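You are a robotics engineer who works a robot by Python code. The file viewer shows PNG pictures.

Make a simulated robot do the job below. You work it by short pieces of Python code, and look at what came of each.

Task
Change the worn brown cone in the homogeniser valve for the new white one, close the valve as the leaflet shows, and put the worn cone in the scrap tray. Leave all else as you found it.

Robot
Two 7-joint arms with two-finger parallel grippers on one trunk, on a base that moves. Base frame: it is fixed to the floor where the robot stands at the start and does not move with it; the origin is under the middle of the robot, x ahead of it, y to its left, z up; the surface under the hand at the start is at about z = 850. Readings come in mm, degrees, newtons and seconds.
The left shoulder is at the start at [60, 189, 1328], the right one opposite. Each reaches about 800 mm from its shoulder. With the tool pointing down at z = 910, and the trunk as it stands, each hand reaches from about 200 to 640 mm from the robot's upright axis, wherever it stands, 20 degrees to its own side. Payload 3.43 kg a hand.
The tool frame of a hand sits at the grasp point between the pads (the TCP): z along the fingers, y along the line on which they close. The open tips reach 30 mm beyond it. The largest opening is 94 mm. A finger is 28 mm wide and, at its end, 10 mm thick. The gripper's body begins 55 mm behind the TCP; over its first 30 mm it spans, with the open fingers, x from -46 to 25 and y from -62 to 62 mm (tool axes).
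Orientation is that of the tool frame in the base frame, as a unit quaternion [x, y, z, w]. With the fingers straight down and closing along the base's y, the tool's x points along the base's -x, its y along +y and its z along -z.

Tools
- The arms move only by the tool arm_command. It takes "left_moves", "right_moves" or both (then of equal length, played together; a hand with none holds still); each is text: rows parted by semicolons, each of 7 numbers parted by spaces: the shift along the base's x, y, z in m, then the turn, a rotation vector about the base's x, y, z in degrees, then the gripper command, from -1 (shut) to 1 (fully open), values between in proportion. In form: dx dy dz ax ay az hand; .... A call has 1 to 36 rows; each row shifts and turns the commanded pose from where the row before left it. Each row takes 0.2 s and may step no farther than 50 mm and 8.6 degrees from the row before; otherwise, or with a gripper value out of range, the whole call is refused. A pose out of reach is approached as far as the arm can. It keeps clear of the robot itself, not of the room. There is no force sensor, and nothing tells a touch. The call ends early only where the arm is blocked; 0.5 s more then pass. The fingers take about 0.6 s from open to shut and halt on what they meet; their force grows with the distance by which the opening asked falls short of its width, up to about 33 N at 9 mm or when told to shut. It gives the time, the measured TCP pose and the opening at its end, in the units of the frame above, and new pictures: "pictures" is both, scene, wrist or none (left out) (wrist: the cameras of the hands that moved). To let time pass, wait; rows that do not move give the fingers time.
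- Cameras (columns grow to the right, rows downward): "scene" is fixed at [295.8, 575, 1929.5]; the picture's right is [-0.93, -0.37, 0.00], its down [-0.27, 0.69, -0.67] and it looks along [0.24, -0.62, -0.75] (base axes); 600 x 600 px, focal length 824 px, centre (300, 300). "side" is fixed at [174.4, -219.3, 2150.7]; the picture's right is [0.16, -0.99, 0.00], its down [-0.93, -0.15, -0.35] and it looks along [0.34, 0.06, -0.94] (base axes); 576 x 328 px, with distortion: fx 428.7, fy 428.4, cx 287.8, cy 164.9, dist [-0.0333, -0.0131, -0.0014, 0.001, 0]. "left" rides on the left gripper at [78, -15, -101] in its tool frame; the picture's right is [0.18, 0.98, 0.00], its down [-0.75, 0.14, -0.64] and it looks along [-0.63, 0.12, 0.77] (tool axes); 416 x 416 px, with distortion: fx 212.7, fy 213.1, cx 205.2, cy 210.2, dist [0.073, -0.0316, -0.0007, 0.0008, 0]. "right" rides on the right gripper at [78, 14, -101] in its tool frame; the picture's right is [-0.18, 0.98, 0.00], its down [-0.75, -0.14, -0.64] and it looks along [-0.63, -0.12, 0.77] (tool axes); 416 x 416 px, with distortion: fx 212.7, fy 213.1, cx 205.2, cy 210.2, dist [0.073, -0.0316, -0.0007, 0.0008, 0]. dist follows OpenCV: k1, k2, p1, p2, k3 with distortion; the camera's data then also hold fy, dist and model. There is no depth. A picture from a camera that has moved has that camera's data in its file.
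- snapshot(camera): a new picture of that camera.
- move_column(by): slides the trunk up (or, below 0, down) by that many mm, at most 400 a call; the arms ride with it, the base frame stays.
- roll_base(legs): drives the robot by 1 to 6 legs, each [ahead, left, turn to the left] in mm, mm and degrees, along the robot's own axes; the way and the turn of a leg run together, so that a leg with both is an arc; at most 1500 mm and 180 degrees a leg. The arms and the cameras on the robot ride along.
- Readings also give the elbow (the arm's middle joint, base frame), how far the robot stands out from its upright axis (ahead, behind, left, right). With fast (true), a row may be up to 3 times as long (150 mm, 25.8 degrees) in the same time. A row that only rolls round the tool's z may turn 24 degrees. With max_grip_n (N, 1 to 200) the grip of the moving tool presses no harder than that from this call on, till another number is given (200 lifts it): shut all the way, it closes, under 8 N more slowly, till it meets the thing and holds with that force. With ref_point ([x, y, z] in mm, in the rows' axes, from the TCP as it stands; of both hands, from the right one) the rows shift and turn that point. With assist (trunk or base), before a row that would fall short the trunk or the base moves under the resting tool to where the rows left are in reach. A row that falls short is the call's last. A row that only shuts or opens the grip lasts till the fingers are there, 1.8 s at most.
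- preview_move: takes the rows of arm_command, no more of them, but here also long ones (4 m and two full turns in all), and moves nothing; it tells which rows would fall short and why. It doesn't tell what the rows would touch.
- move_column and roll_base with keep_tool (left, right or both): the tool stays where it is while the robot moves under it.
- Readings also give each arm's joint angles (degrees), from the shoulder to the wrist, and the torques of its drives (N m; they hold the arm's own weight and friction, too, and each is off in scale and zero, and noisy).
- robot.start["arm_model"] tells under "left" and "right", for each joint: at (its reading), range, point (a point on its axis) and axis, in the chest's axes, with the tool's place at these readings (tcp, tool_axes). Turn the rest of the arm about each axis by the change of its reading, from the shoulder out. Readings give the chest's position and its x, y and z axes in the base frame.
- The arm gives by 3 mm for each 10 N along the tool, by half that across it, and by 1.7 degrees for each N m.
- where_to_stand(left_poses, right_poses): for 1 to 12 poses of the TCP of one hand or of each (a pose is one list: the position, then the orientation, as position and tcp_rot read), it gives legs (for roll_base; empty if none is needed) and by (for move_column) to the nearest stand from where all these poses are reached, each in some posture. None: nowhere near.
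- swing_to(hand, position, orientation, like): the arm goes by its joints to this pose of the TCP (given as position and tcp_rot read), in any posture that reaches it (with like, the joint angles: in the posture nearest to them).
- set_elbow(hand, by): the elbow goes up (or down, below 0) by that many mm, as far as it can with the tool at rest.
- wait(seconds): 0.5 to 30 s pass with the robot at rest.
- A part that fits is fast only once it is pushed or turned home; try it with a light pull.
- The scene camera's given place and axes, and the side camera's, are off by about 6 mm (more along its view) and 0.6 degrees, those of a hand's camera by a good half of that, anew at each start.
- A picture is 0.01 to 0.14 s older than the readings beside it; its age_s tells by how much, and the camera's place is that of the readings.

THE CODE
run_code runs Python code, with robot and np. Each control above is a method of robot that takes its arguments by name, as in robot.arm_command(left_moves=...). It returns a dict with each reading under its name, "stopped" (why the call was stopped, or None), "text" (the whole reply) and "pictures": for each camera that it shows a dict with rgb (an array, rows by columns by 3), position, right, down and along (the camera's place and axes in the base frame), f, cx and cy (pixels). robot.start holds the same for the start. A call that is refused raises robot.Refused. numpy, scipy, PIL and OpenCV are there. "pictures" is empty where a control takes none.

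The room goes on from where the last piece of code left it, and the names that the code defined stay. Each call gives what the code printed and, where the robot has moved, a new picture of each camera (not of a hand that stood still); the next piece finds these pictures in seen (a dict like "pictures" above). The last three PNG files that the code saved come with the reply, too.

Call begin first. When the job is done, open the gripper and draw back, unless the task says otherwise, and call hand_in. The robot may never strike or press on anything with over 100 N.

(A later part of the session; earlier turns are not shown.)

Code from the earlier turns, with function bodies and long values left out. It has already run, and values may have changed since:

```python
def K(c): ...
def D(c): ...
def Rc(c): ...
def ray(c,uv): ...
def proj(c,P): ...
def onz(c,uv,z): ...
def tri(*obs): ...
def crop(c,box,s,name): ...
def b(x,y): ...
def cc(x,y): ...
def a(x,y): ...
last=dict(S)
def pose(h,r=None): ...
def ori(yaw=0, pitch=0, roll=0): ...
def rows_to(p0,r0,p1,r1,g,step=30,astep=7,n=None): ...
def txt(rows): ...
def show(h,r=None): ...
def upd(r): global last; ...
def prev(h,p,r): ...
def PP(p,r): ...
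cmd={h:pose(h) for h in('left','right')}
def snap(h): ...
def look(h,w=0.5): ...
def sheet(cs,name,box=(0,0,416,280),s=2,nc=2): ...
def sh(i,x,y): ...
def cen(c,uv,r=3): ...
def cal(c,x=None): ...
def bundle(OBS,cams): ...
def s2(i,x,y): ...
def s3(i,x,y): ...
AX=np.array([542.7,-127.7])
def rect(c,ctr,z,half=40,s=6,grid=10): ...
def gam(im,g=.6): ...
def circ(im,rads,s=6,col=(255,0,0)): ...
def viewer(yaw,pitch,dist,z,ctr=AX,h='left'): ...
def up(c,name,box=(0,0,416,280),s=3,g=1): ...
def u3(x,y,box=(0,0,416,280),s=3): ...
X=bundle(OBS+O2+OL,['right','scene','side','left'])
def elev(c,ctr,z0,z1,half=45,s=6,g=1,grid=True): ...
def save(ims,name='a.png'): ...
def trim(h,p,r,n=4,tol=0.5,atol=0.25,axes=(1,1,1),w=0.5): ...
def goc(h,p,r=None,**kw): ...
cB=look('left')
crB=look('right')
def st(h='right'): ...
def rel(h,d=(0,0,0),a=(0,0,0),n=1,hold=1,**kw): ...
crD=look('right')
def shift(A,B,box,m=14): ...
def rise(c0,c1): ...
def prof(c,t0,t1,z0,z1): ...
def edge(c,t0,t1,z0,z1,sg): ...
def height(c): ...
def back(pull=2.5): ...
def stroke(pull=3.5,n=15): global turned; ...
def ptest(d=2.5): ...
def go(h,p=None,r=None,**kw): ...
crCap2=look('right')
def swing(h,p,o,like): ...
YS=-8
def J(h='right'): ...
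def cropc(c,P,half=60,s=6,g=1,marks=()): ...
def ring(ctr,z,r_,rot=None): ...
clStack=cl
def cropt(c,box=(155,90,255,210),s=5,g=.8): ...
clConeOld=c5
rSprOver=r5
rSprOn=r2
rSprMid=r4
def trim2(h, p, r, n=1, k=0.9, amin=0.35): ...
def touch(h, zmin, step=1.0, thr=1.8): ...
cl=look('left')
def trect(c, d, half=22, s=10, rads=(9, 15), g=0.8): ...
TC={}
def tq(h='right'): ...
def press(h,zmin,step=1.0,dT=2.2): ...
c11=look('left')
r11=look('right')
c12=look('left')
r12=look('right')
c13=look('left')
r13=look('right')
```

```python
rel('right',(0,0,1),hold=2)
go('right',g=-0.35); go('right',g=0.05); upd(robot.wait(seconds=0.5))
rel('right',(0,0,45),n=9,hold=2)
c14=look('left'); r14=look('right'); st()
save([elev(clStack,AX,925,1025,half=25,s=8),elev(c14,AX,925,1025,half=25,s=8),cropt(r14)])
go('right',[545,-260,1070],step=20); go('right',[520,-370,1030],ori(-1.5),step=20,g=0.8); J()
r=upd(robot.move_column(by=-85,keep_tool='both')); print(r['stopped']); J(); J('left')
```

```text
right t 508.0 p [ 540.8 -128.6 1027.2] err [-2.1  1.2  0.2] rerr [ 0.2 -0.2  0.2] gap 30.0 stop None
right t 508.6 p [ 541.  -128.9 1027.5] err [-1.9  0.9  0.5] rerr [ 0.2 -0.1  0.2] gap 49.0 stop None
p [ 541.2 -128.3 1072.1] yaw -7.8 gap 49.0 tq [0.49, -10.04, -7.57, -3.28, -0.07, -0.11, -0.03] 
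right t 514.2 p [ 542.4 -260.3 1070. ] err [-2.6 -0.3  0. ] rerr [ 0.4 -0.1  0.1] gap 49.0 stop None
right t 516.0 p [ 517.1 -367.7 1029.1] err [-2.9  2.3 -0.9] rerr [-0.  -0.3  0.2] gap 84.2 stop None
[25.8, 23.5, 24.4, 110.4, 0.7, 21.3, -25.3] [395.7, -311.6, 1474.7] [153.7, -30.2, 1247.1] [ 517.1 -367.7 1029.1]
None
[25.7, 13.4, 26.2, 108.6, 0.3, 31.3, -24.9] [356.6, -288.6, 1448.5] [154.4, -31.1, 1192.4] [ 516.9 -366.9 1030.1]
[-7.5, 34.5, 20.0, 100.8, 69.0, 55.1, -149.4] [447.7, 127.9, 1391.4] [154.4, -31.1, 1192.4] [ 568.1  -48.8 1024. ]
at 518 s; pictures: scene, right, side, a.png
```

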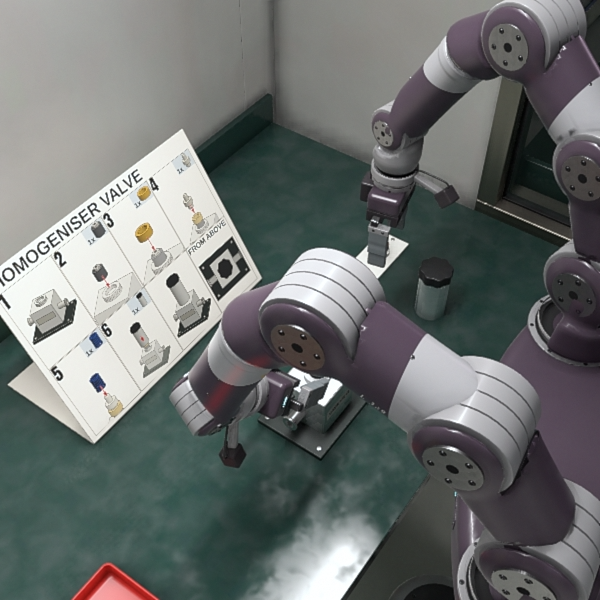

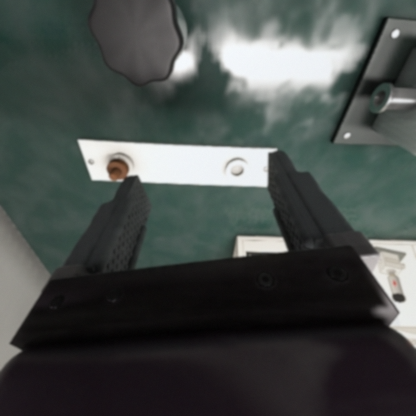

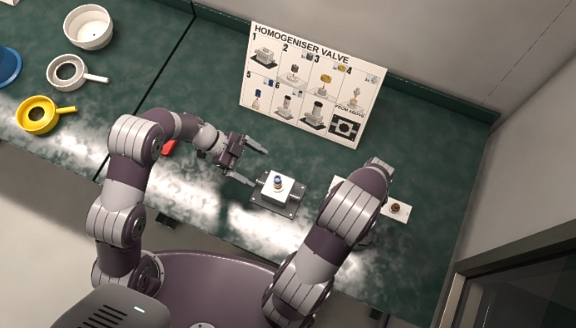

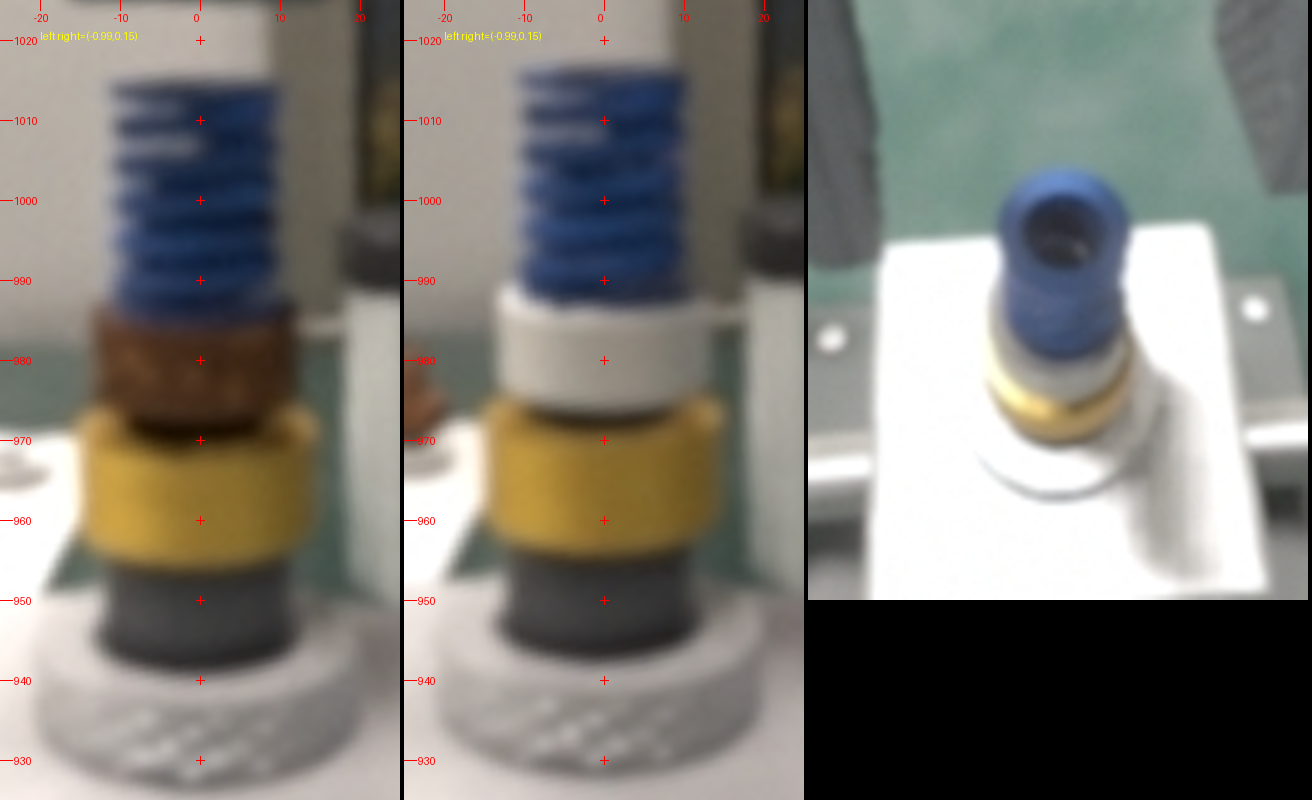

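```python
CP=np.array([434.5,-393.5])
go('right',[*CP,1015],step=10); J()
trim2('right',[*CP,1015],ori(-1.5)); k1=look('right')
go('right',[*CP,938],step=8); J(); k2=look('right'); st()
save([trect(k1,1015-956,36,6,rads=(27.5,),g=.5),trect(crCap2,932.5-956,36,6,rads=(27.5,),g=.5),trect(k2,pose('right')[0][2]-956,36,6,rads=(27.5,),g=.5)])
```

```text
right t 520.1 p [ 432.7 -390.5 1013.7] err [-1.8  3.  -1.3] rerr [-0.  -0.5  0.1] gap 84.2 stop None
[37.7, 5.9, 31.2, 120.1, 0.9, 22.3, -37.5] [321.6, -305.5, 1457.0] [152.9, -30.7, 1192.9] [ 432.7 -390.5 1013.7]
right t 521.2 p [ 434.  -393.7 1016. ] err [-0.5 -0.2  1. ] rerr [-0.1 -0.3  0.1] gap 84.2 stop None
right t 524.1 p [ 433.3 -394.5  938.8] err [-1.2 -1.   0.8] rerr [ 0.1 -0.1  0.2] gap 84.2 stop None
[38.3, 17.5, 38.3, 114.1, 1.5, 9.9, -38.7] [368.2, -340.7, 1403.8] [153.3, -30.8, 1192.9] [ 433.3 -394.5  938.8]
p [ 433.3 -394.5  938.8] yaw -1.3 gap 84.2 tq [0.13, -9.36, -6.85, -1.63, 0.0, -0.06, -0.05]
at 525 s; pictures: scene, right, side, a.png
```

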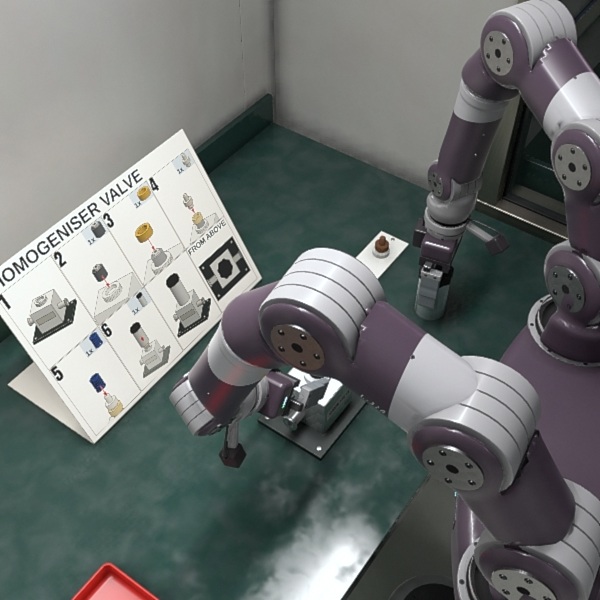

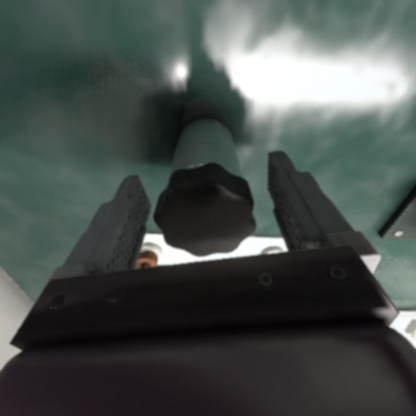

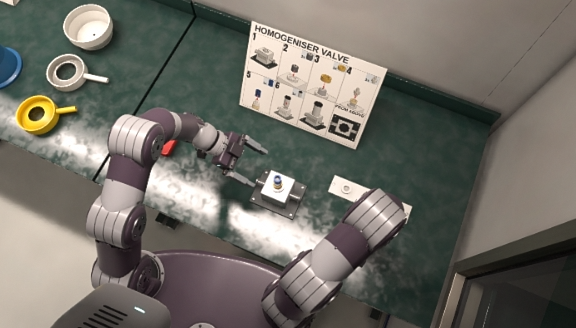

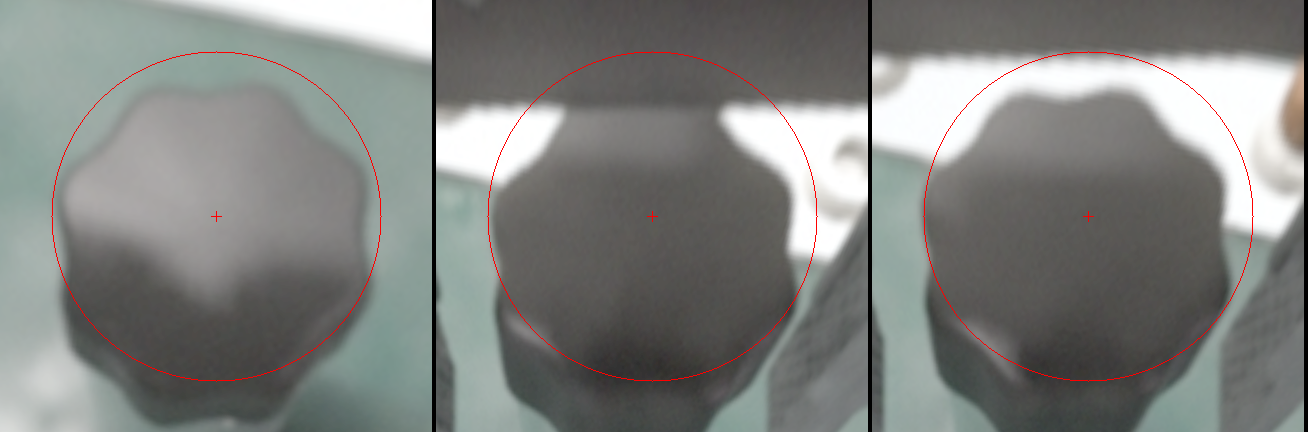

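```python
rel('right',(0,0,-1)); go('right',g=0.4)
go('right',g=-1,max_grip_n=200); k3=look('right',1.0); st(); ZG=pose('right')[0][2]
rel('right',(0,0,60),n=10); st(); J()
go('right',[520,-370,1040],step=15); J()
r=upd(robot.move_column(by=95,keep_tool='both')); print(r['stopped']); J(); J('left')
go('right',[555,-300,1130],step=15); J()
k4=look('right')
save([cropt(c,(140,100,280,270),4,.6) for c in(crB,k3,k4)])
```

```text
right t 526.4 p [ 434.5 -395.1  937. ] err [ 0.  -1.6  0. ] rerr [ 0.3 -0.1  0.1] gap 65.5 stop None
right t 527.3 p [ 434.3 -395.   937.1] err [-0.2 -1.5  0.1] rerr [ 0.1 -0.   0. ] gap 57.7 stop None
p [ 434.3 -395.   937.1] yaw -1.5 gap 57.7 tq [0.49, -9.12, -6.36, -1.45, -0.09, 0.08, -0.04] 
p [ 431.5 -395.2  995.8] yaw -1.4 gap 57.7 tq [0.65, -8.93, -7.62, -3.46, 0.04, -0.1, -0.02] 
[38.2, 8.9, 32.9, 118.5, 0.4, 19.8, -37.4] [337.2, -316.5, 1447.3] [154.6, -31.5, 1192.8] [ 431.5 -395.2  995.8]
right t 532.4 p [ 518.7 -367.9 1040.5] err [-1.3  2.1  0.5] rerr [ 0.2 -0.   0. ] gap 57.7 stop None
[25.7, 12.5, 25.3, 108.1, 0.2, 34.1, -24.7] [352.3, -288.2, 1451.9] [155.3, -31.5, 1192.8] [ 518.7 -367.9 1040.5]
None
[25.9, 25.0, 30.4, 105.4, 0.5, 19.2, -25.2] [406.0, -314.6, 1490.2] [153.9, -31.2, 1284.8] [ 518.2 -370.1 1040.7]
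[-7.5, 50.9, 18.2, 96.8, 76.5, 52.0, -161.9] [495.3, 120.9, 1408.7] [153.9, -31.2, 1284.8] [ 568.2  -49.4 1023.6]
right t 536.4 p [ 553.5 -297.4 1132.3] err [-1.5  2.6  2.3] rerr [0.1 0.1 0. ] gap 57.7 stop None
[12.7, 15.0, 23.2, 107.2, 0.2, 34.6, -11.7] [371.5, -258.6, 1545.9] [154.5, -30.7, 1285.3] [ 553.5 -297.4 1132.3]
at 537 s; pictures: scene, right, side, a.png
```

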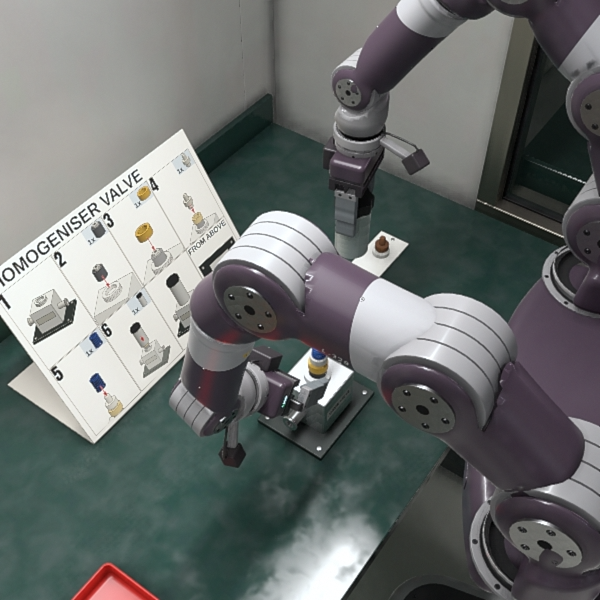

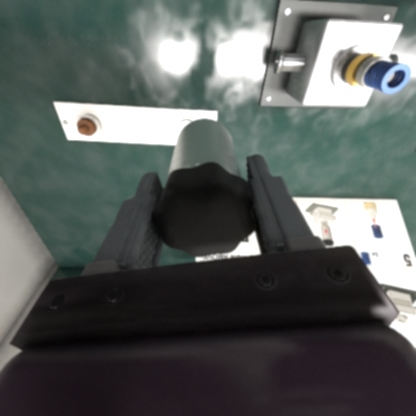

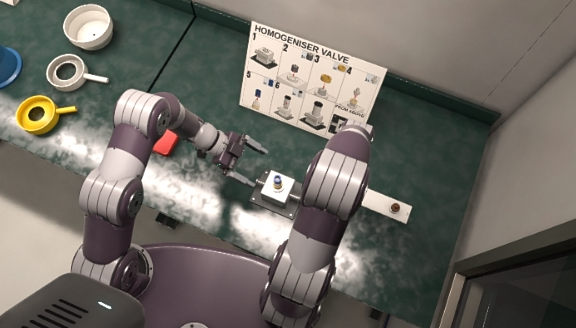

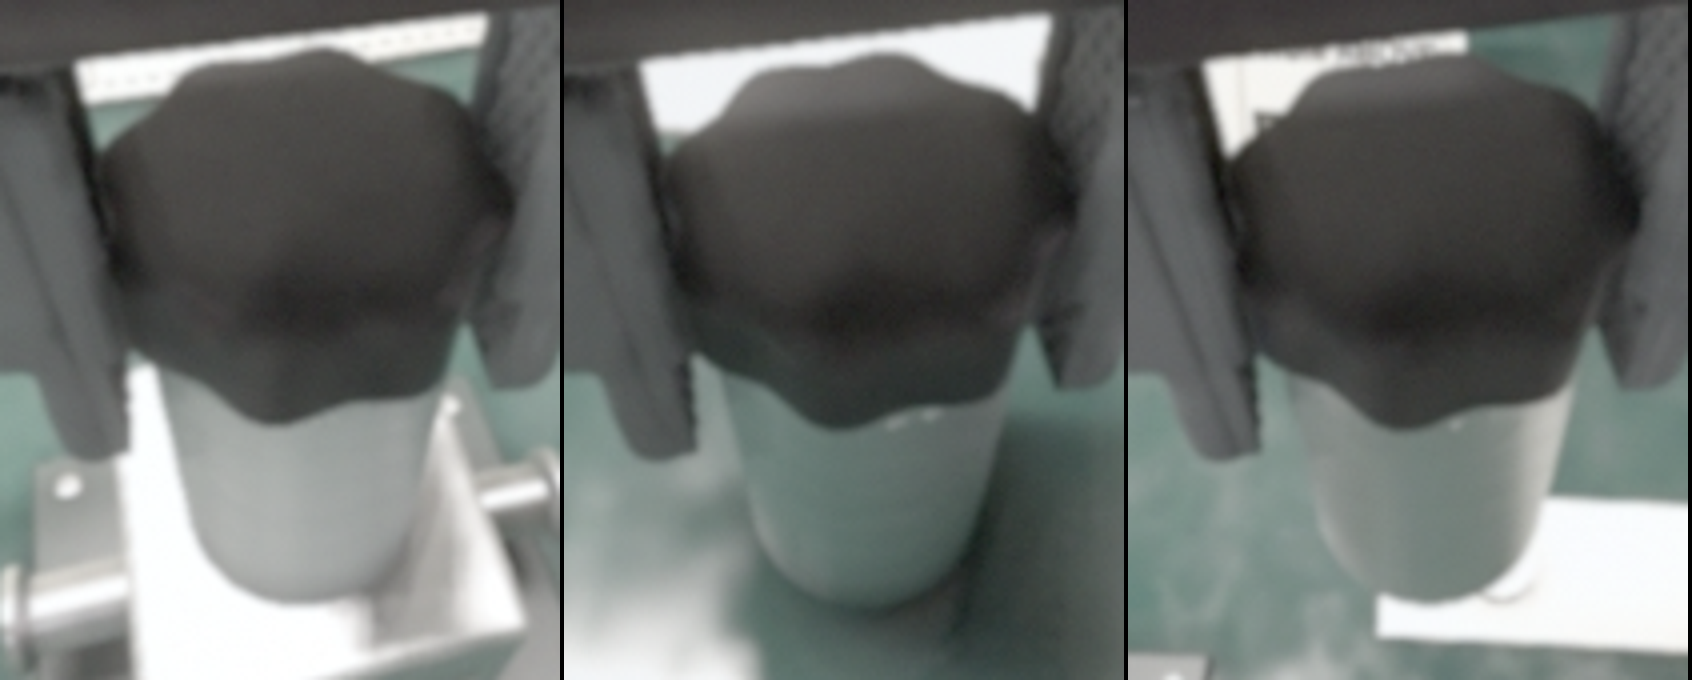

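```python
cmd['left']=pose('left')
rel('left',(4,28,8),n=4,hold=2); show('left')
go('right',[550,-220,1132],step=15); go('right',[542.8,-128.6,1132],step=12); go('right',[542.8,-128.6,1108],step=6); trim2('right',[542.8,-128.6,1108],ori(-1.5)); J()
c15=look('left'); r15=look('right'); st()
save([elev(c15,AX,915,1075,half=34),cropt(r15,(150,60,260,180),7)])
```

```text
left t 538.2 p [ 571.   -20.3 1030.6] err [-1.3  0.8 -1.6] rerr [-0.1  0.1 -0. ] gap 94.1 stop None
right t 540.0 p [ 547.3 -216.4 1134.1] err [-2.7  3.6  2.1] rerr [ 0.2 -0.1  0.1] gap 57.7 stop None
right t 542.1 p [ 540.  -126.5 1133.9] err [-2.8  2.1  1.9] rerr [0.1 0.1 0. ] gap 57.7 stop None
right t 543.5 p [ 542.3 -128.4 1107.4] err [-0.5  0.2 -0.6] rerr [ 0.1 -0.1  0. ] gap 57.7 stop None
right t 544.0 p [ 542.5 -128.3 1107.5] err [-0.3  0.3 -0.5] rerr [ 0.1 -0.1  0. ] gap 57.7 stop None
[-15.8, 16.1, 25.9, 108.1, 0.2, 29.7, 16.8] [381.5, -172.1, 1533.3] [155.4, -30.1, 1283.7] [ 542.5 -128.3 1107.5]
p [ 542.5 -128.3 1107.5] yaw -1.5 gap 57.7 tq [0.38, -11.3, -8.61, -3.9, -0.04, -0.1, -0.08]
at 545 s; pictures: scene, right, left, side, a.png
```

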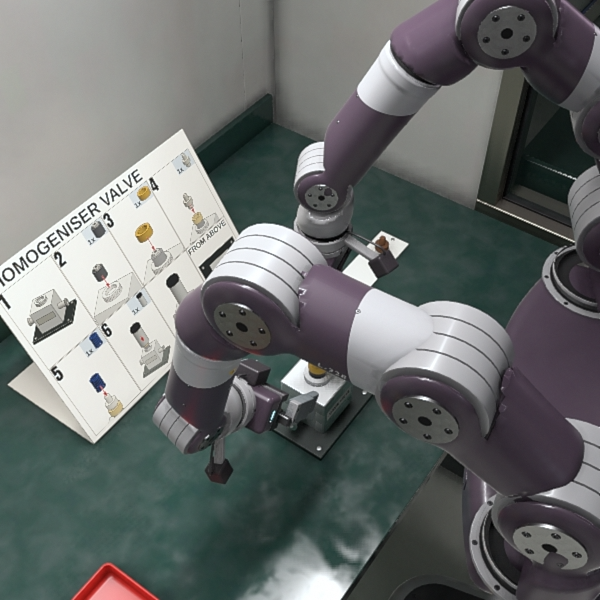

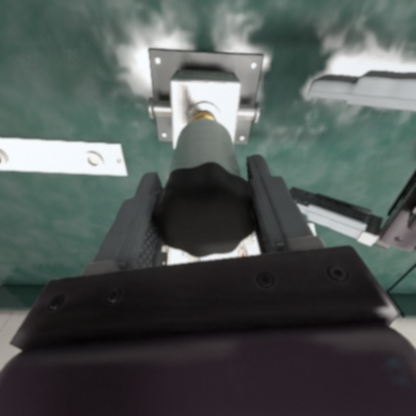

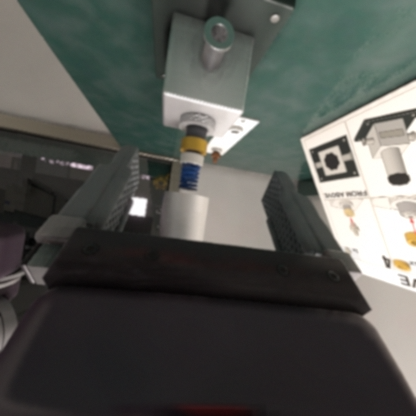

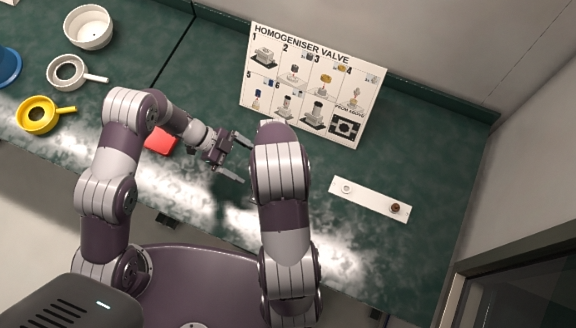

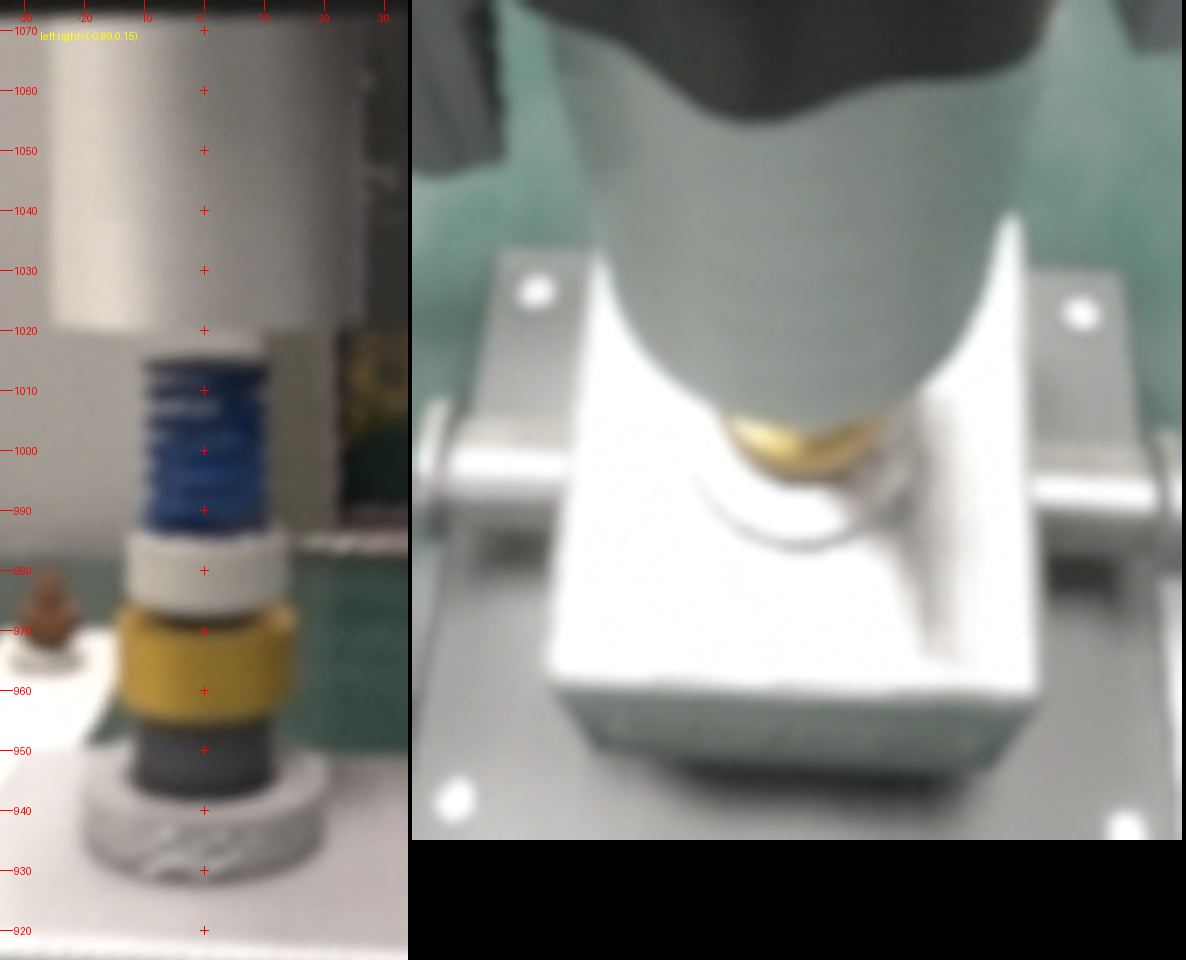

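```python
for i in range(14):
    T0=tq(); rel('right',(0,0,-5),n=2,hold=1); st()
    if tq()-T0>2.0: print('load'); break
c16=look('left'); r16=look('right'); st()
save([elev(c16,AX,915,1045,half=34),trect(r16,cmd['right'][0][2]-946,34,8,rads=(20.5,26)),trect(crB,1022.9-946,34,8,rads=(20.5,26))])
```

```text
p [ 541.7 -128.3 1104. ] yaw -1.5 gap 57.7 tq [0.33, -11.76, -9.06, -4.08, -0.07, -0.13, -0.01] 
p [ 542.5 -127.3 1098.1] yaw -1.5 gap 57.7 tq [0.09, -11.87, -8.87, -3.69, -0.02, -0.12, 0.0] 
p [ 541.6 -127.5 1095. ] yaw -1.5 gap 57.7 tq [0.31, -11.94, -8.74, -3.67, -0.03, -0.1, -0.02] 
p [ 541.9 -126.7 1089.4] yaw -1.5 gap 57.7 tq [0.19, -12.03, -8.92, -3.31, -0.06, -0.14, -0.07] 
p [ 542.3 -127.1 1083.7] yaw -1.5 gap 57.7 tq [0.48, -12.27, -8.48, -3.41, -0.03, -0.15, -0.06] 
p [ 542.1 -126.2 1078. ] yaw -1.5 gap 57.7 tq [-0.18, -12.44, -8.83, -3.09, -0.1, -0.12, -0.03] 
p [ 540.9 -128.1 1072.8] yaw -1.5 gap 57.7 tq [-0.03, -12.43, -8.64, -2.93, -0.07, -0.16, -0.02] 
p [ 541.9 -127.4 1069.4] yaw -1.5 gap 57.7 tq [0.15, -12.09, -8.87, -3.18, -0.04, -0.11, -0.02] 
p [ 540.  -128.7 1064.6] yaw -1.6 gap 57.7 tq [-0.37, -12.1, -8.87, -3.13, -0.03, -0.19, 0.01] 
p [ 540.6 -127.  1058.6] yaw -1.4 gap 57.7 tq [-0.02, -12.6, -8.99, -3.02, -0.04, -0.16, -0.03] 
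p [ 541.4 -127.8 1053.7] yaw -1.4 gap 57.7 tq [0.32, -12.44, -8.68, -3.1, 0.01, -0.14, -0.09] 
p [ 541.1 -128.1 1048.1] yaw -1.4 gap 57.7 tq [0.22, -12.73, -8.74, -2.97, -0.06, -0.14, -0.03] 
p [ 542.9 -128.4 1044. ] yaw -1.4 gap 57.7 tq [0.07, -12.92, -8.95, -2.82, -0.07, -0.16, -0.09] 
p [ 540.3 -127.8 1040.2] yaw -1.4 gap 57.7 tq [0.32, -12.84, -8.71, -2.58, 0.01, -0.11, -0.04] 
p [ 540.2 -127.8 1040.4] yaw -1.4 gap 57.7 tq [0.08, -12.58, -8.65, -3.04, -0.01, -0.15, -0.08]
at 558 s; pictures: scene, right, side, a.png
```

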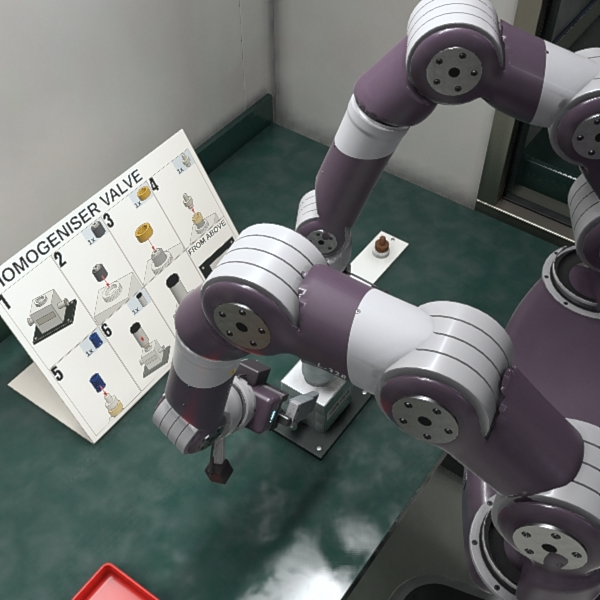

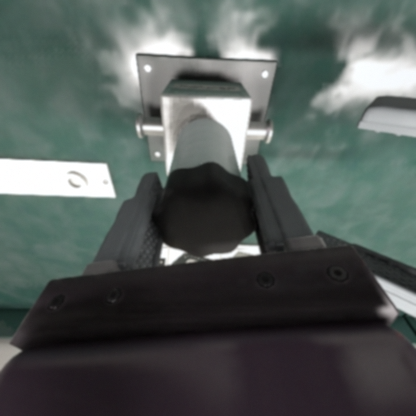

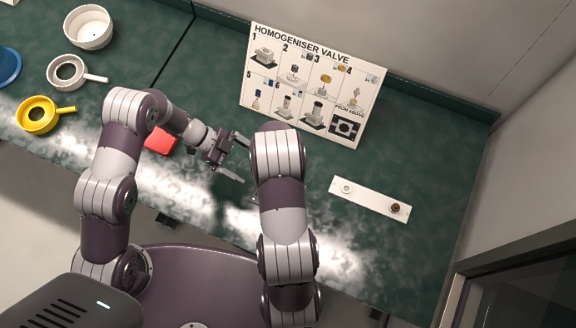

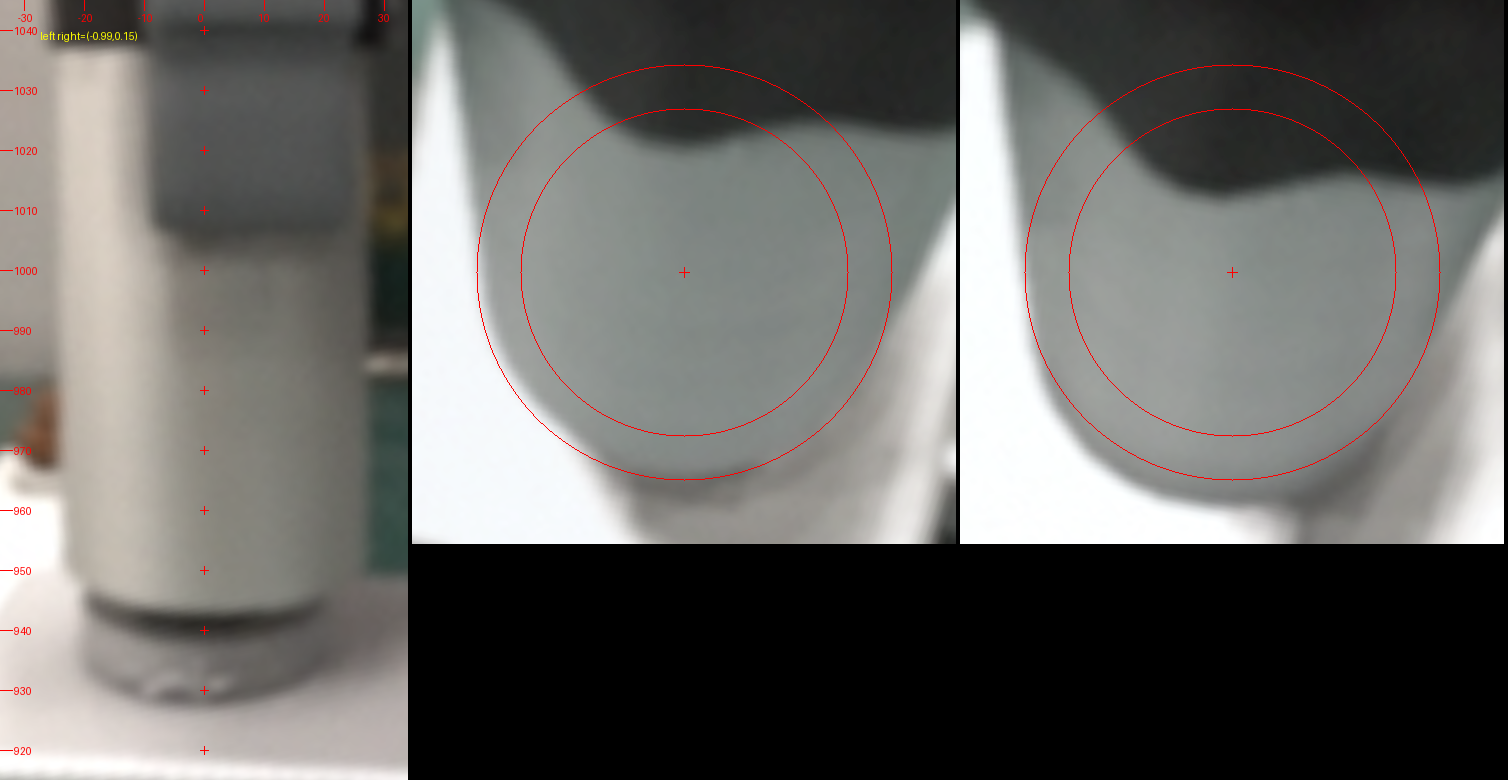

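```python
rel('right',(1.5,-0.2,-2),hold=2); c17=look('left'); r17=look('right'); st()
def blockoff(c,ztcp):
    # valve centre in the tool frame from the two near bolts
    cc_=dict(c); h='right'
    cc_['position']=c['tcp']+c['rot'].apply(TC[h][0]); cc_['right'],cc_['down'],cc_['along']=c['rot'].apply(TC[h][1]); cc_=cal(cc_)
    out=[]
    for n in('bFL','bFR','bBL','bBR'):
        uv=proj(cc_,X[n])[0]
        if not(5<uv[0]<410 and 5<uv[1]<130): continue
        uv=cen(c,cen(c,uv,4),3); o,d=ray(cc_,uv); o=c['rot'].inv().apply(o-c['tcp']); d=c['rot'].inv().apply(d)
        q=o+d*((ztcp-X[n][2])-o[2])/d[2]; w=c['rot'].apply(q)
        out.append(w[:2]-(X[n][:2]-AX))
    return np.round(out,1).tolist(),np.mean(out,0)
print(blockoff(crB,1022.5)); print(blockoff(crD,1022.9)); print(blockoff(r16,1038.5)); print(blockoff(r17,1036.5))
save([elev(c17,AX,915,1000,half=34,s=9)])
```

```text
p [ 542.2 -127.2 1036.9] yaw -1.4 gap 57.7 tq [0.24, -12.56, -8.74, -2.71, 0.0, -0.08, -0.05] 
([[-1.2, 0.9], [-0.8, 0.2]], array([-1. ,  0.6]))
([[0.7, -1.8], [0.1, -1.3]], array([ 0.4, -1.5]))
([[0.8, -0.6], [1.2, -0.3]], array([ 1. , -0.4]))
([[-1.3, -1.3], [-0.9, -1.5]], array([-1.1, -1.4]))
at 559 s; pictures: scene, side, a.png
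```

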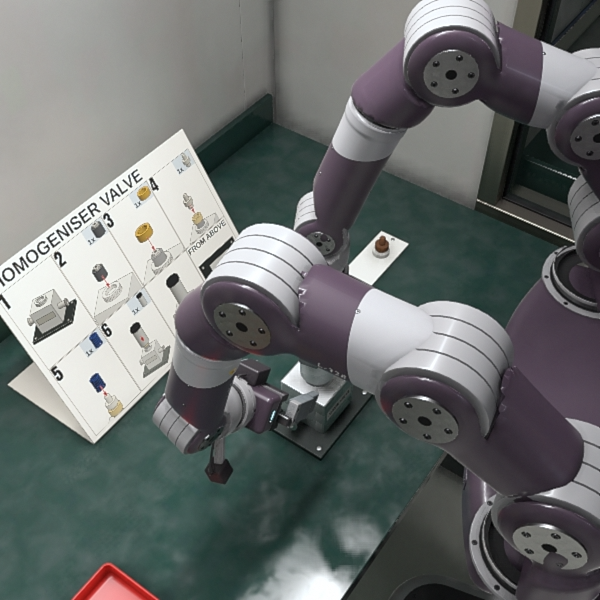

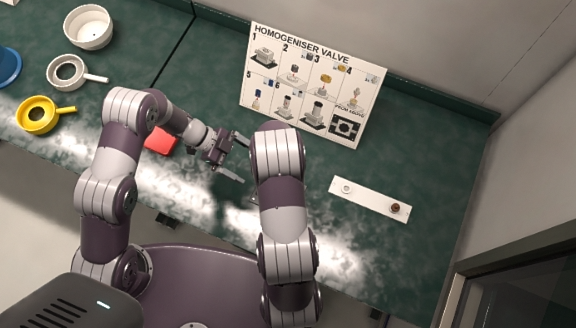

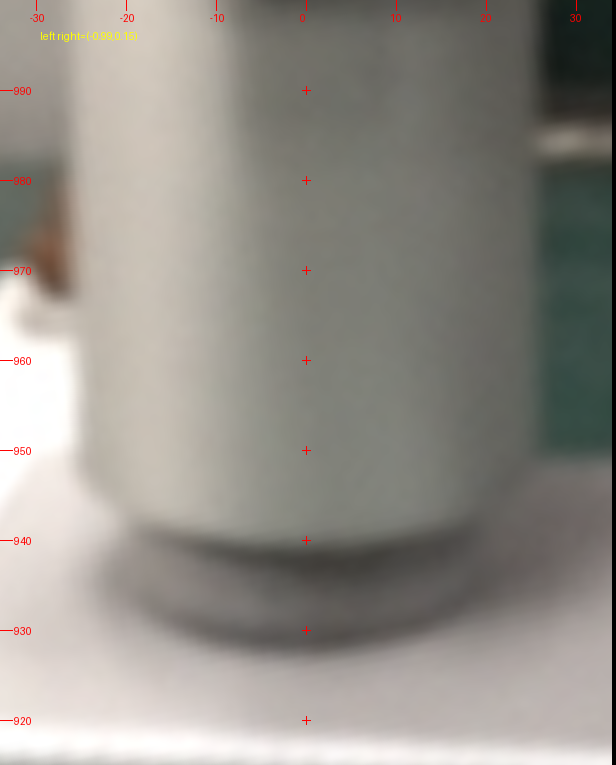

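```python
rel('right',(0,-1.0,-0.5),hold=2); st()
print(press('right',1026.5,dT=2.5))
c18=look('left'); r18=look('right'); st(); print(blockoff(r18,pose('right')[0][2])); print(height(c18))
save([elev(cB,AX,915,1060,half=34),elev(c18,AX,915,1060,half=34)])
```

```text
p [ 543.  -128.9 1036.4] yaw -1.4 gap 57.7 tq [0.7, -12.43, -8.71, -3.28, -0.02, -0.12, -0.07] 
cmd 1034.5 dT -0.8 p [ 542.4 -127.3 1035.7] yaw -1.4 gap 57.7 tq [0.4, -12.88, -9.04, -2.79, -0.01, -0.14, -0.07] 
cmd 1033.5 dT 0.3 p [ 542.9 -129.  1034. ] yaw -1.4 gap 57.7 tq [0.51, -12.53, -8.68, -2.93, -0.08, -0.1, -0.05] 
cmd 1032.5 dT 0.2 p [ 543.  -129.  1034.1] yaw -1.4 gap 57.7 tq [0.52, -12.32, -8.68, -2.75, -0.07, -0.14, -0.02] 
cmd 1031.5 dT 0.8 p [ 541.7 -129.  1033.3] yaw -1.5 gap 57.7 tq [0.02, -12.22, -8.2, -2.56, -0.1, -0.07, -0.06] 
cmd 1030.5 dT -0.4 p [ 542.1 -129.1 1030. ] yaw -1.5 gap 57.7 tq [0.2, -13.11, -8.5, -2.51, -0.08, -0.06, 0.02] 
cmd 1029.5 dT 1.5 p [ 542.8 -128.4 1029.1] yaw -1.5 gap 57.7 tq [-0.09, -11.61, -8.12, -2.0, -0.07, 0.46, -0.03] 
cmd 1028.5 dT 4.4 p [ 542.8 -128.5 1029.1] yaw -1.4 gap 57.7 tq [0.99, -10.31, -6.5, -1.5, -0.05, 0.33, -0.07] 
True
p [ 542.8 -128.5 1029.1] yaw -1.4 gap 57.7 tq [0.5, -11.13, -7.1, -1.16, -0.21, 0.31, 0.06] 
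([[-1.2, -0.1], [-0.9, -0.3]], array([-1. , -0.2]))
[1024.54, 927.51, 914.14, 110.4, 13.36]
at 566 s; pictures: scene, right, side, a.png
```

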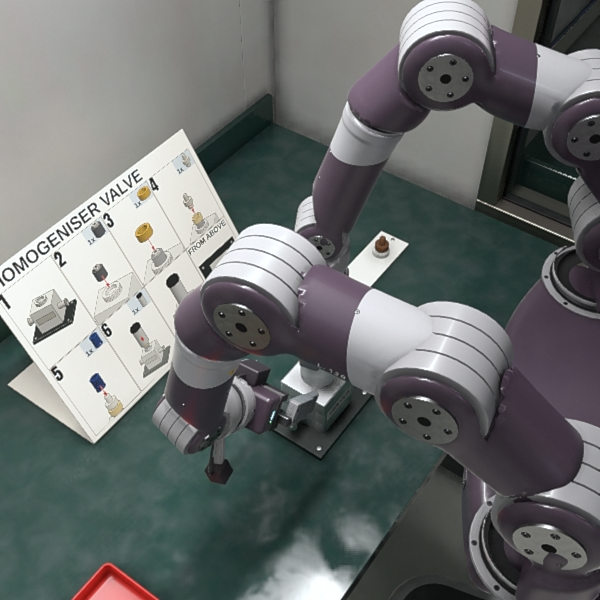

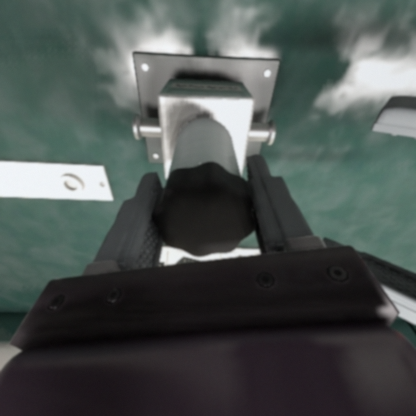

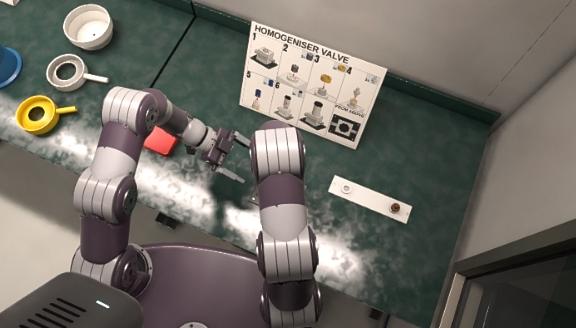

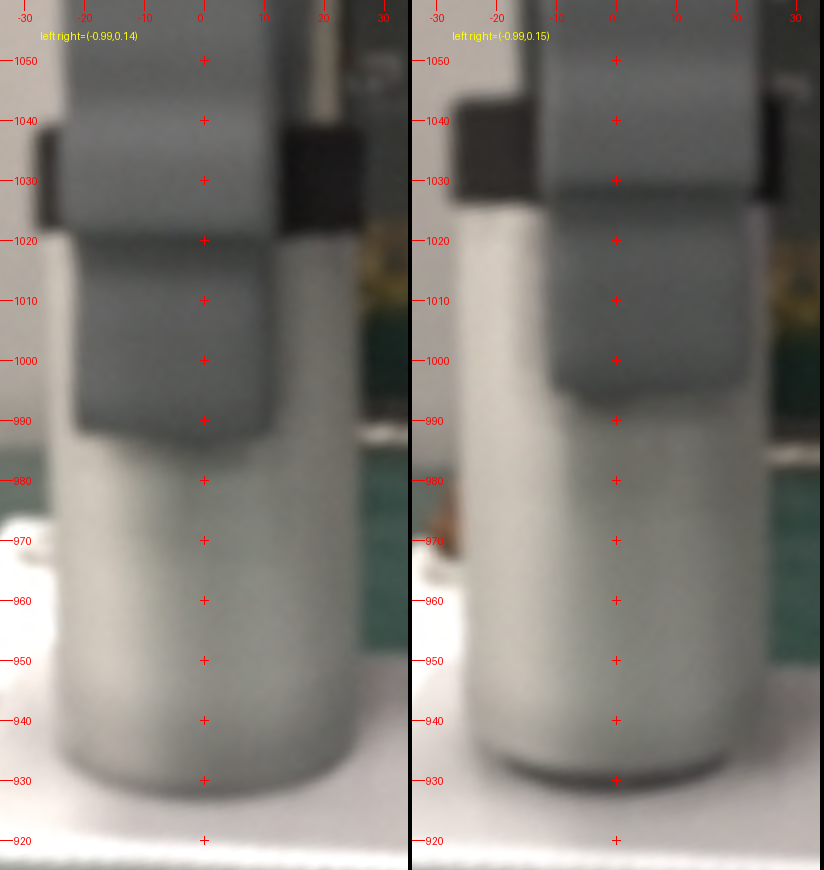

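```python
rel('right',(0,0,0.8)); st()
for i in range(5):
    rel('right',a=(0,0,15),n=2); st()
rel('right',(0,0,-0.8)); st()
screwed=0
def cw(n,deg=15,tmax=0.45):
    global screwed
    for i in range(n):
        rel('right',(0,0,-1.5*deg/360),a=(0,0,-deg),n=2 if deg>8 else 1); screwed+=deg
        lag=(pose('right')[1]*cmd['right'][1].inv()).as_rotvec(degrees=True)[2]
        print(screwed,'lag %.1f'%lag,end=' '); st()
        if last['stopped'] or last['right_joint torques'][6]>tmax or lag>1.5: return True
    return False
print(cw(8))
```

```text
p [ 542.8 -128.5 1029.1] yaw -1.4 gap 57.7 tq [0.56, -11.34, -7.48, -1.52, -0.12, 0.52, -0.07] 
p [ 542.9 -128.5 1030. ] yaw 11.9 gap 57.4 tq [-1.13, -11.55, -7.04, -0.81, -0.78, 0.45, -0.76] 
p [ 543.  -128.5 1029.9] yaw 27.3 gap 57.8 tq [-0.43, -11.8, -6.62, -0.76, -0.59, 0.61, -0.65] 
p [ 543.1 -128.6 1031.4] yaw 41.4 gap 57.8 tq [-0.97, -10.49, -6.2, -0.35, -1.13, 0.7, -1.11] 
p [ 543.3 -128.3 1030.4] yaw 56.7 gap 57.8 tq [-0.82, -9.04, -5.3, -0.29, -0.96, 0.9, -0.87] 
p [ 543.4 -128.3 1030.7] yaw 71.4 gap 57.4 tq [-1.14, -9.33, -5.87, -0.82, -1.15, 0.29, -1.08] 
p [ 543.4 -128.3 1030.7] yaw 71.4 gap 57.5 tq [0.16, -8.2, -5.18, -0.62, -1.13, 0.38, -1.2] 
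15 lag 0.3 p [ 543.3 -128.3 1030.7] yaw 58.8 gap 57.5 tq [-0.76, -9.13, -5.16, -0.54, 0.06, 0.35, 0.02] 
30 lag 0.5 p [ 543.3 -128.3 1030.6] yaw 44.0 gap 57.5 tq [-0.41, -9.08, -4.96, -0.5, 0.14, 0.33, 0.0] 
45 lag 0.3 p [ 543.2 -128.2 1030.6] yaw 28.8 gap 57.5 tq [-0.5, -8.6, -5.09, -0.57, 0.07, 0.49, 0.02] 
60 lag 0.4 p [ 543.2 -128.2 1030.5] yaw 13.9 gap 57.5 tq [-0.3, -9.06, -5.31, -0.55, 0.2, 0.25, -0.05] 
75 lag 0.4 p [ 543.2 -128.1 1030.4] yaw -1.1 gap 57.5 tq [-0.67, -8.91, -6.24, -1.55, 0.13, 0.11, -0.02] 
90 lag 0.2 p [ 543.2 -128.1 1030.4] yaw -16.3 gap 57.5 tq [-0.39, -9.65, -6.15, -0.97, 0.06, 0.51, -0.03] 
105 lag 0.3 p [ 543.2 -128.  1030.3] yaw -31.2 gap 57.5 tq [-0.06, -9.6, -6.05, -0.93, 0.06, 0.47, -0.04] 
120 lag 0.2 p [ 543.3 -128.  1030.3] yaw -46.3 gap 57.5 tq [-0.6, -9.57, -5.78, -1.21, 0.15, 0.41, -0.03] 
False
at 577 s; pictures: scene, right, side
```

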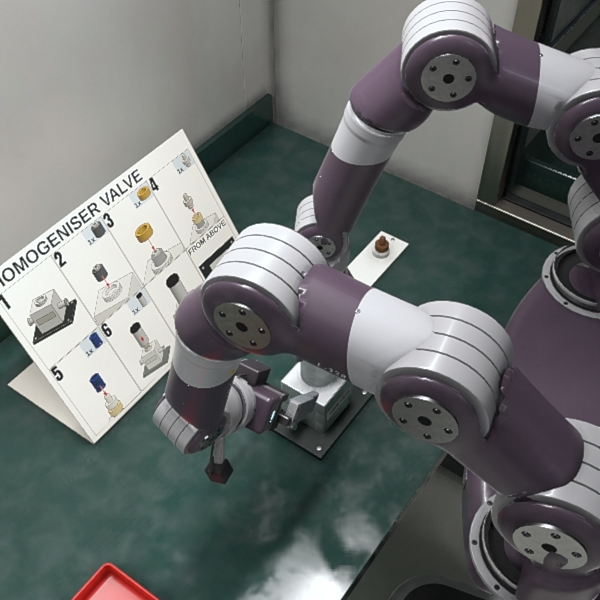

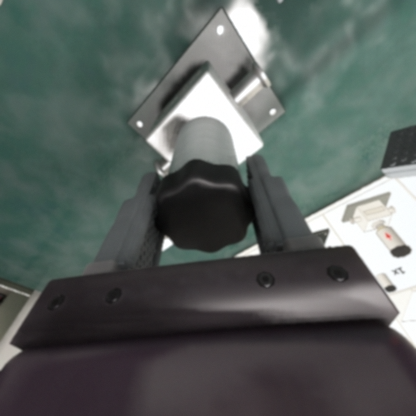

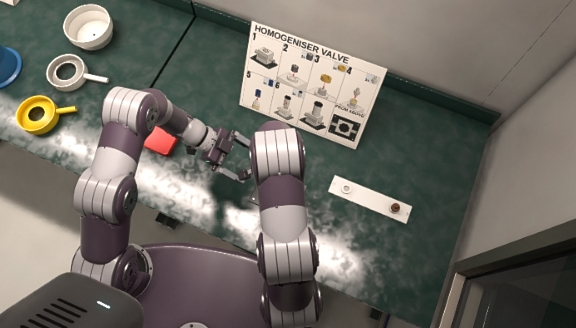

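```python
def regrip(dz=0):
    go('right',g=0.8); upd(robot.wait(seconds=0.5))
    rel('right',(0,0,dz),a=(0,0,135),n=8,hold=1); c=look('left'); print('height',height(c))
    rel('right',a=(0,0,90),n=5,hold=2); st()
    go('right',g=-1); upd(robot.wait(seconds=0.5)); st(); return c
rel('right',(0,0,1.0)); st()
ch=regrip(-3); rel('right',(0,0,-0.6)); print(cw(15))
ch2=regrip(0.6); rel('right',(0,0,-0.6)); print(cw(15))
save([elev(c,AX,915,1060,half=34) for c in(cl,ch,ch2)][1:])
```

```text
p [ 543.3 -128.  1030.3] yaw -46.3 gap 57.5 tq [-0.36, -10.3, -6.61, -1.3, 0.12, 0.5, -0.01] 
right t 578.1 p [ 542.4 -127.3 1029.4] err [-1.9  2.5  0.4] rerr [-0.3 -0.   0.2] gap 84.6 stop None
height [1024.92, 927.38, 914.0, 110.92, 13.38]
p [ 541.6 -128.6 1027.1] yaw 178.7 gap 84.6 tq [0.4, -11.21, -7.79, -2.37, 0.05, -0.17, -0.01] 
right t 583.7 p [ 542.8 -127.7 1027.9] err [-1.5  2.1  1.9] rerr [-0.2  0.5  0.2] gap 57.6 stop None
p [ 542.8 -127.7 1027.9] yaw 178.7 gap 57.6 tq [-0.51, -10.62, -6.97, -1.93, 0.13, -0.11, -0.04] 
135 lag 0.2 p [ 542.9 -127.5 1027.8] yaw 163.7 gap 57.6 tq [-0.64, -10.12, -6.82, -2.03, 0.1, -0.11, -0.04] 
150 lag 0.3 p [ 543.  -127.3 1027.8] yaw 148.8 gap 57.6 tq [-0.23, -10.38, -6.73, -1.64, 0.16, -0.02, -0.01] 
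165 lag 0.2 p [ 543.1 -127.7 1027.1] yaw 133.7 gap 57.6 tq [-0.49, -9.68, -6.06, -0.87, 0.08, 0.39, -0.01] 
180 lag 0.2 p [ 543.3 -127.5 1027. ] yaw 118.7 gap 57.6 tq [0.57, -9.39, -6.22, -1.11, -0.02, 0.49, -0.01] 
195 lag 0.1 p [ 543.5 -127.5 1027. ] yaw 103.6 gap 57.6 tq [0.58, -9.55, -5.32, 0.04, 0.02, 0.66, 0.05] 
210 lag 0.0 p [ 542.7 -127.8 1026.2] yaw 88.5 gap 57.6 tq [0.58, -9.66, -5.66, -0.02, 0.1, 1.27, -0.01] 
225 lag 0.3 p [ 543.  -127.9 1026.2] yaw 73.8 gap 57.6 tq [-0.23, -9.95, -5.57, 0.31, 0.24, 1.09, -0.01] 
240 lag 0.2 p [ 543.2 -128.  1026.1] yaw 58.7 gap 57.9 tq [-0.26, -9.72, -4.63, 1.38, 0.16, 1.32, 0.01] 
255 lag 0.2 p [ 544.  -127.8 1027.8] yaw 43.7 gap 57.9 tq [0.33, -8.92, -4.85, 0.92, 0.12, 1.36, -0.01] 
270 lag 0.1 p [ 544.1 -128.  1027.7] yaw 28.6 gap 57.9 tq [0.58, -10.59, -5.35, 0.23, -0.12, 0.9, -0.02] 
285 lag 0.3 p [ 544.2 -128.2 1027.7] yaw 13.8 gap 57.9 tq [-0.31, -10.07, -5.8, 0.05, 0.13, 0.94, -0.03] 
300 lag 0.2 p [ 544.  -127.5 1027.1] yaw -1.3 gap 57.9 tq [-0.26, -9.81, -6.14, -0.56, 0.01, 1.09, 0.02] 
315 lag 0.2 p [ 543.9 -127.7 1027. ] yaw -16.3 gap 57.9 tq [-1.42, -9.88, -5.57, 0.18, 0.09, 1.08, 0.03] 
330 lag 0.2 p [ 543.8 -127.9 1026.9] yaw -31.3 gap 57.9 tq [-0.31, -10.88, -6.77, -0.45, 0.13, 0.63, 0.04] 
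345 lag -0.2 p [ 544.3 -129.1 1026.2] yaw -46.7 gap 57.9 tq [-1.62, -11.31, -6.39, -0.86, 0.15, 0.6, 0.01] 
False
right t 597.1 p [ 542.6 -128.2 1027.5] err [-1.7  1.6  3. ] rerr [-0.  -0.4 -0.2] gap 85.1 stop None
height [1023.84, 927.16, 914.04, 109.8, 13.12]
p [ 540.5 -129.2 1027. ] yaw 178.9 gap 85.1 tq [0.81, -11.43, -7.18, -2.21, 0.03, -0.2, -0.02] 
right t 602.6 p [ 542.4 -128.5 1027.8] err [-1.9  1.3  2.7] rerr [-0.1  0.1  0.4] gap 58.0 stop None
p [ 542.4 -128.5 1027.8] yaw 178.9 gap 58.0 tq [0.61, -10.09, -5.74, -0.88, -0.03, 0.35, -0.1] 
360 lag 0.1 p [ 542.4 -128.3 1027.7] yaw 163.6 gap 58.0 tq [0.66, -10.17, -6.82, -2.12, -0.14, -0.07, 0.02] 
375 lag 0.1 p [ 542.7 -128.4 1027. ] yaw 148.6 gap 58.0 tq [0.61, -9.89, -5.97, -1.35, -0.09, 0.28, 0.03] 
390 lag 0.3 p [ 542.9 -128.2 1026.9] yaw 133.8 gap 58.0 tq [0.69, -9.86, -5.91, -0.96, -0.17, 0.33, -0.02] 
405 lag 0.2 p [ 543.1 -128.1 1026.8] yaw 118.7 gap 58.0 tq [0.29, -9.25, -5.6, -0.83, -0.09, 0.53, 0.01] 
420 lag 0.3 p [ 543.8 -127.3 1027.8] yaw 103.8 gap 58.0 tq [0.62, -8.43, -4.93, 0.13, -0.07, 0.74, 0.02] 
435 lag 0.2 p [ 544.1 -127.2 1027.7] yaw 88.7 gap 58.0 tq [0.57, -9.47, -5.14, 0.04, -0.02, 0.86, -0.04] 
450 lag 0.4 p [ 544.1 -126.3 1027.5] yaw 73.9 gap 58.0 tq [1.06, -9.8, -6.03, -0.98, -0.05, 0.53, -0.01] 
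465 lag 0.2 p [ 544.3 -126.5 1027.5] yaw 58.7 gap 58.0 tq [0.09, -9.96, -6.05, -0.56, -0.16, 0.44, -0.01] 
480 lag 0.3 p [ 544.5 -126.6 1027.4] yaw 43.8 gap 58.0 tq [0.8, -9.72, -5.77, -0.16, -0.05, 1.02, -0.02] 
495 lag -0.0 p [ 544.6 -126.8 1027.4] yaw 28.5 gap 58.0 tq [0.26, -9.95, -5.37, 0.09, 0.12, 0.93, -0.04] 
510 lag 0.1 p [ 544.2 -127.5 1027.8] yaw 13.6 gap 58.0 tq [-0.3, -10.4, -5.61, -0.11, 0.05, 0.86, -0.02] 
525 lag 0.1 p [ 544.2 -127.7 1027.8] yaw -1.4 gap 58.0 tq [-0.01, -9.35, -5.0, 0.22, 0.17, 0.95, 0.02] 
540 lag 0.2 p [ 544.2 -127.9 1027.7] yaw -16.3 gap 57.9 tq [-0.29, -9.43, -4.81, 0.41, 0.09, 0.88, 0.01] 
555 lag 0.2 p [ 544.5 -129.2 1027.4] yaw -31.3 gap 57.9 tq [-0.41, -9.81, -5.27, -0.21, 0.19, 0.45, 0.02] 
570 lag 0.3 p [ 544.3 -129.4 1027.4] yaw -46.2 gap 57.9 tq [-0.24, -9.96, -6.23, -1.01, 0.16, 0.77, -0.04] 
False
at 615 s; pictures: scene, right, side, a.png
```

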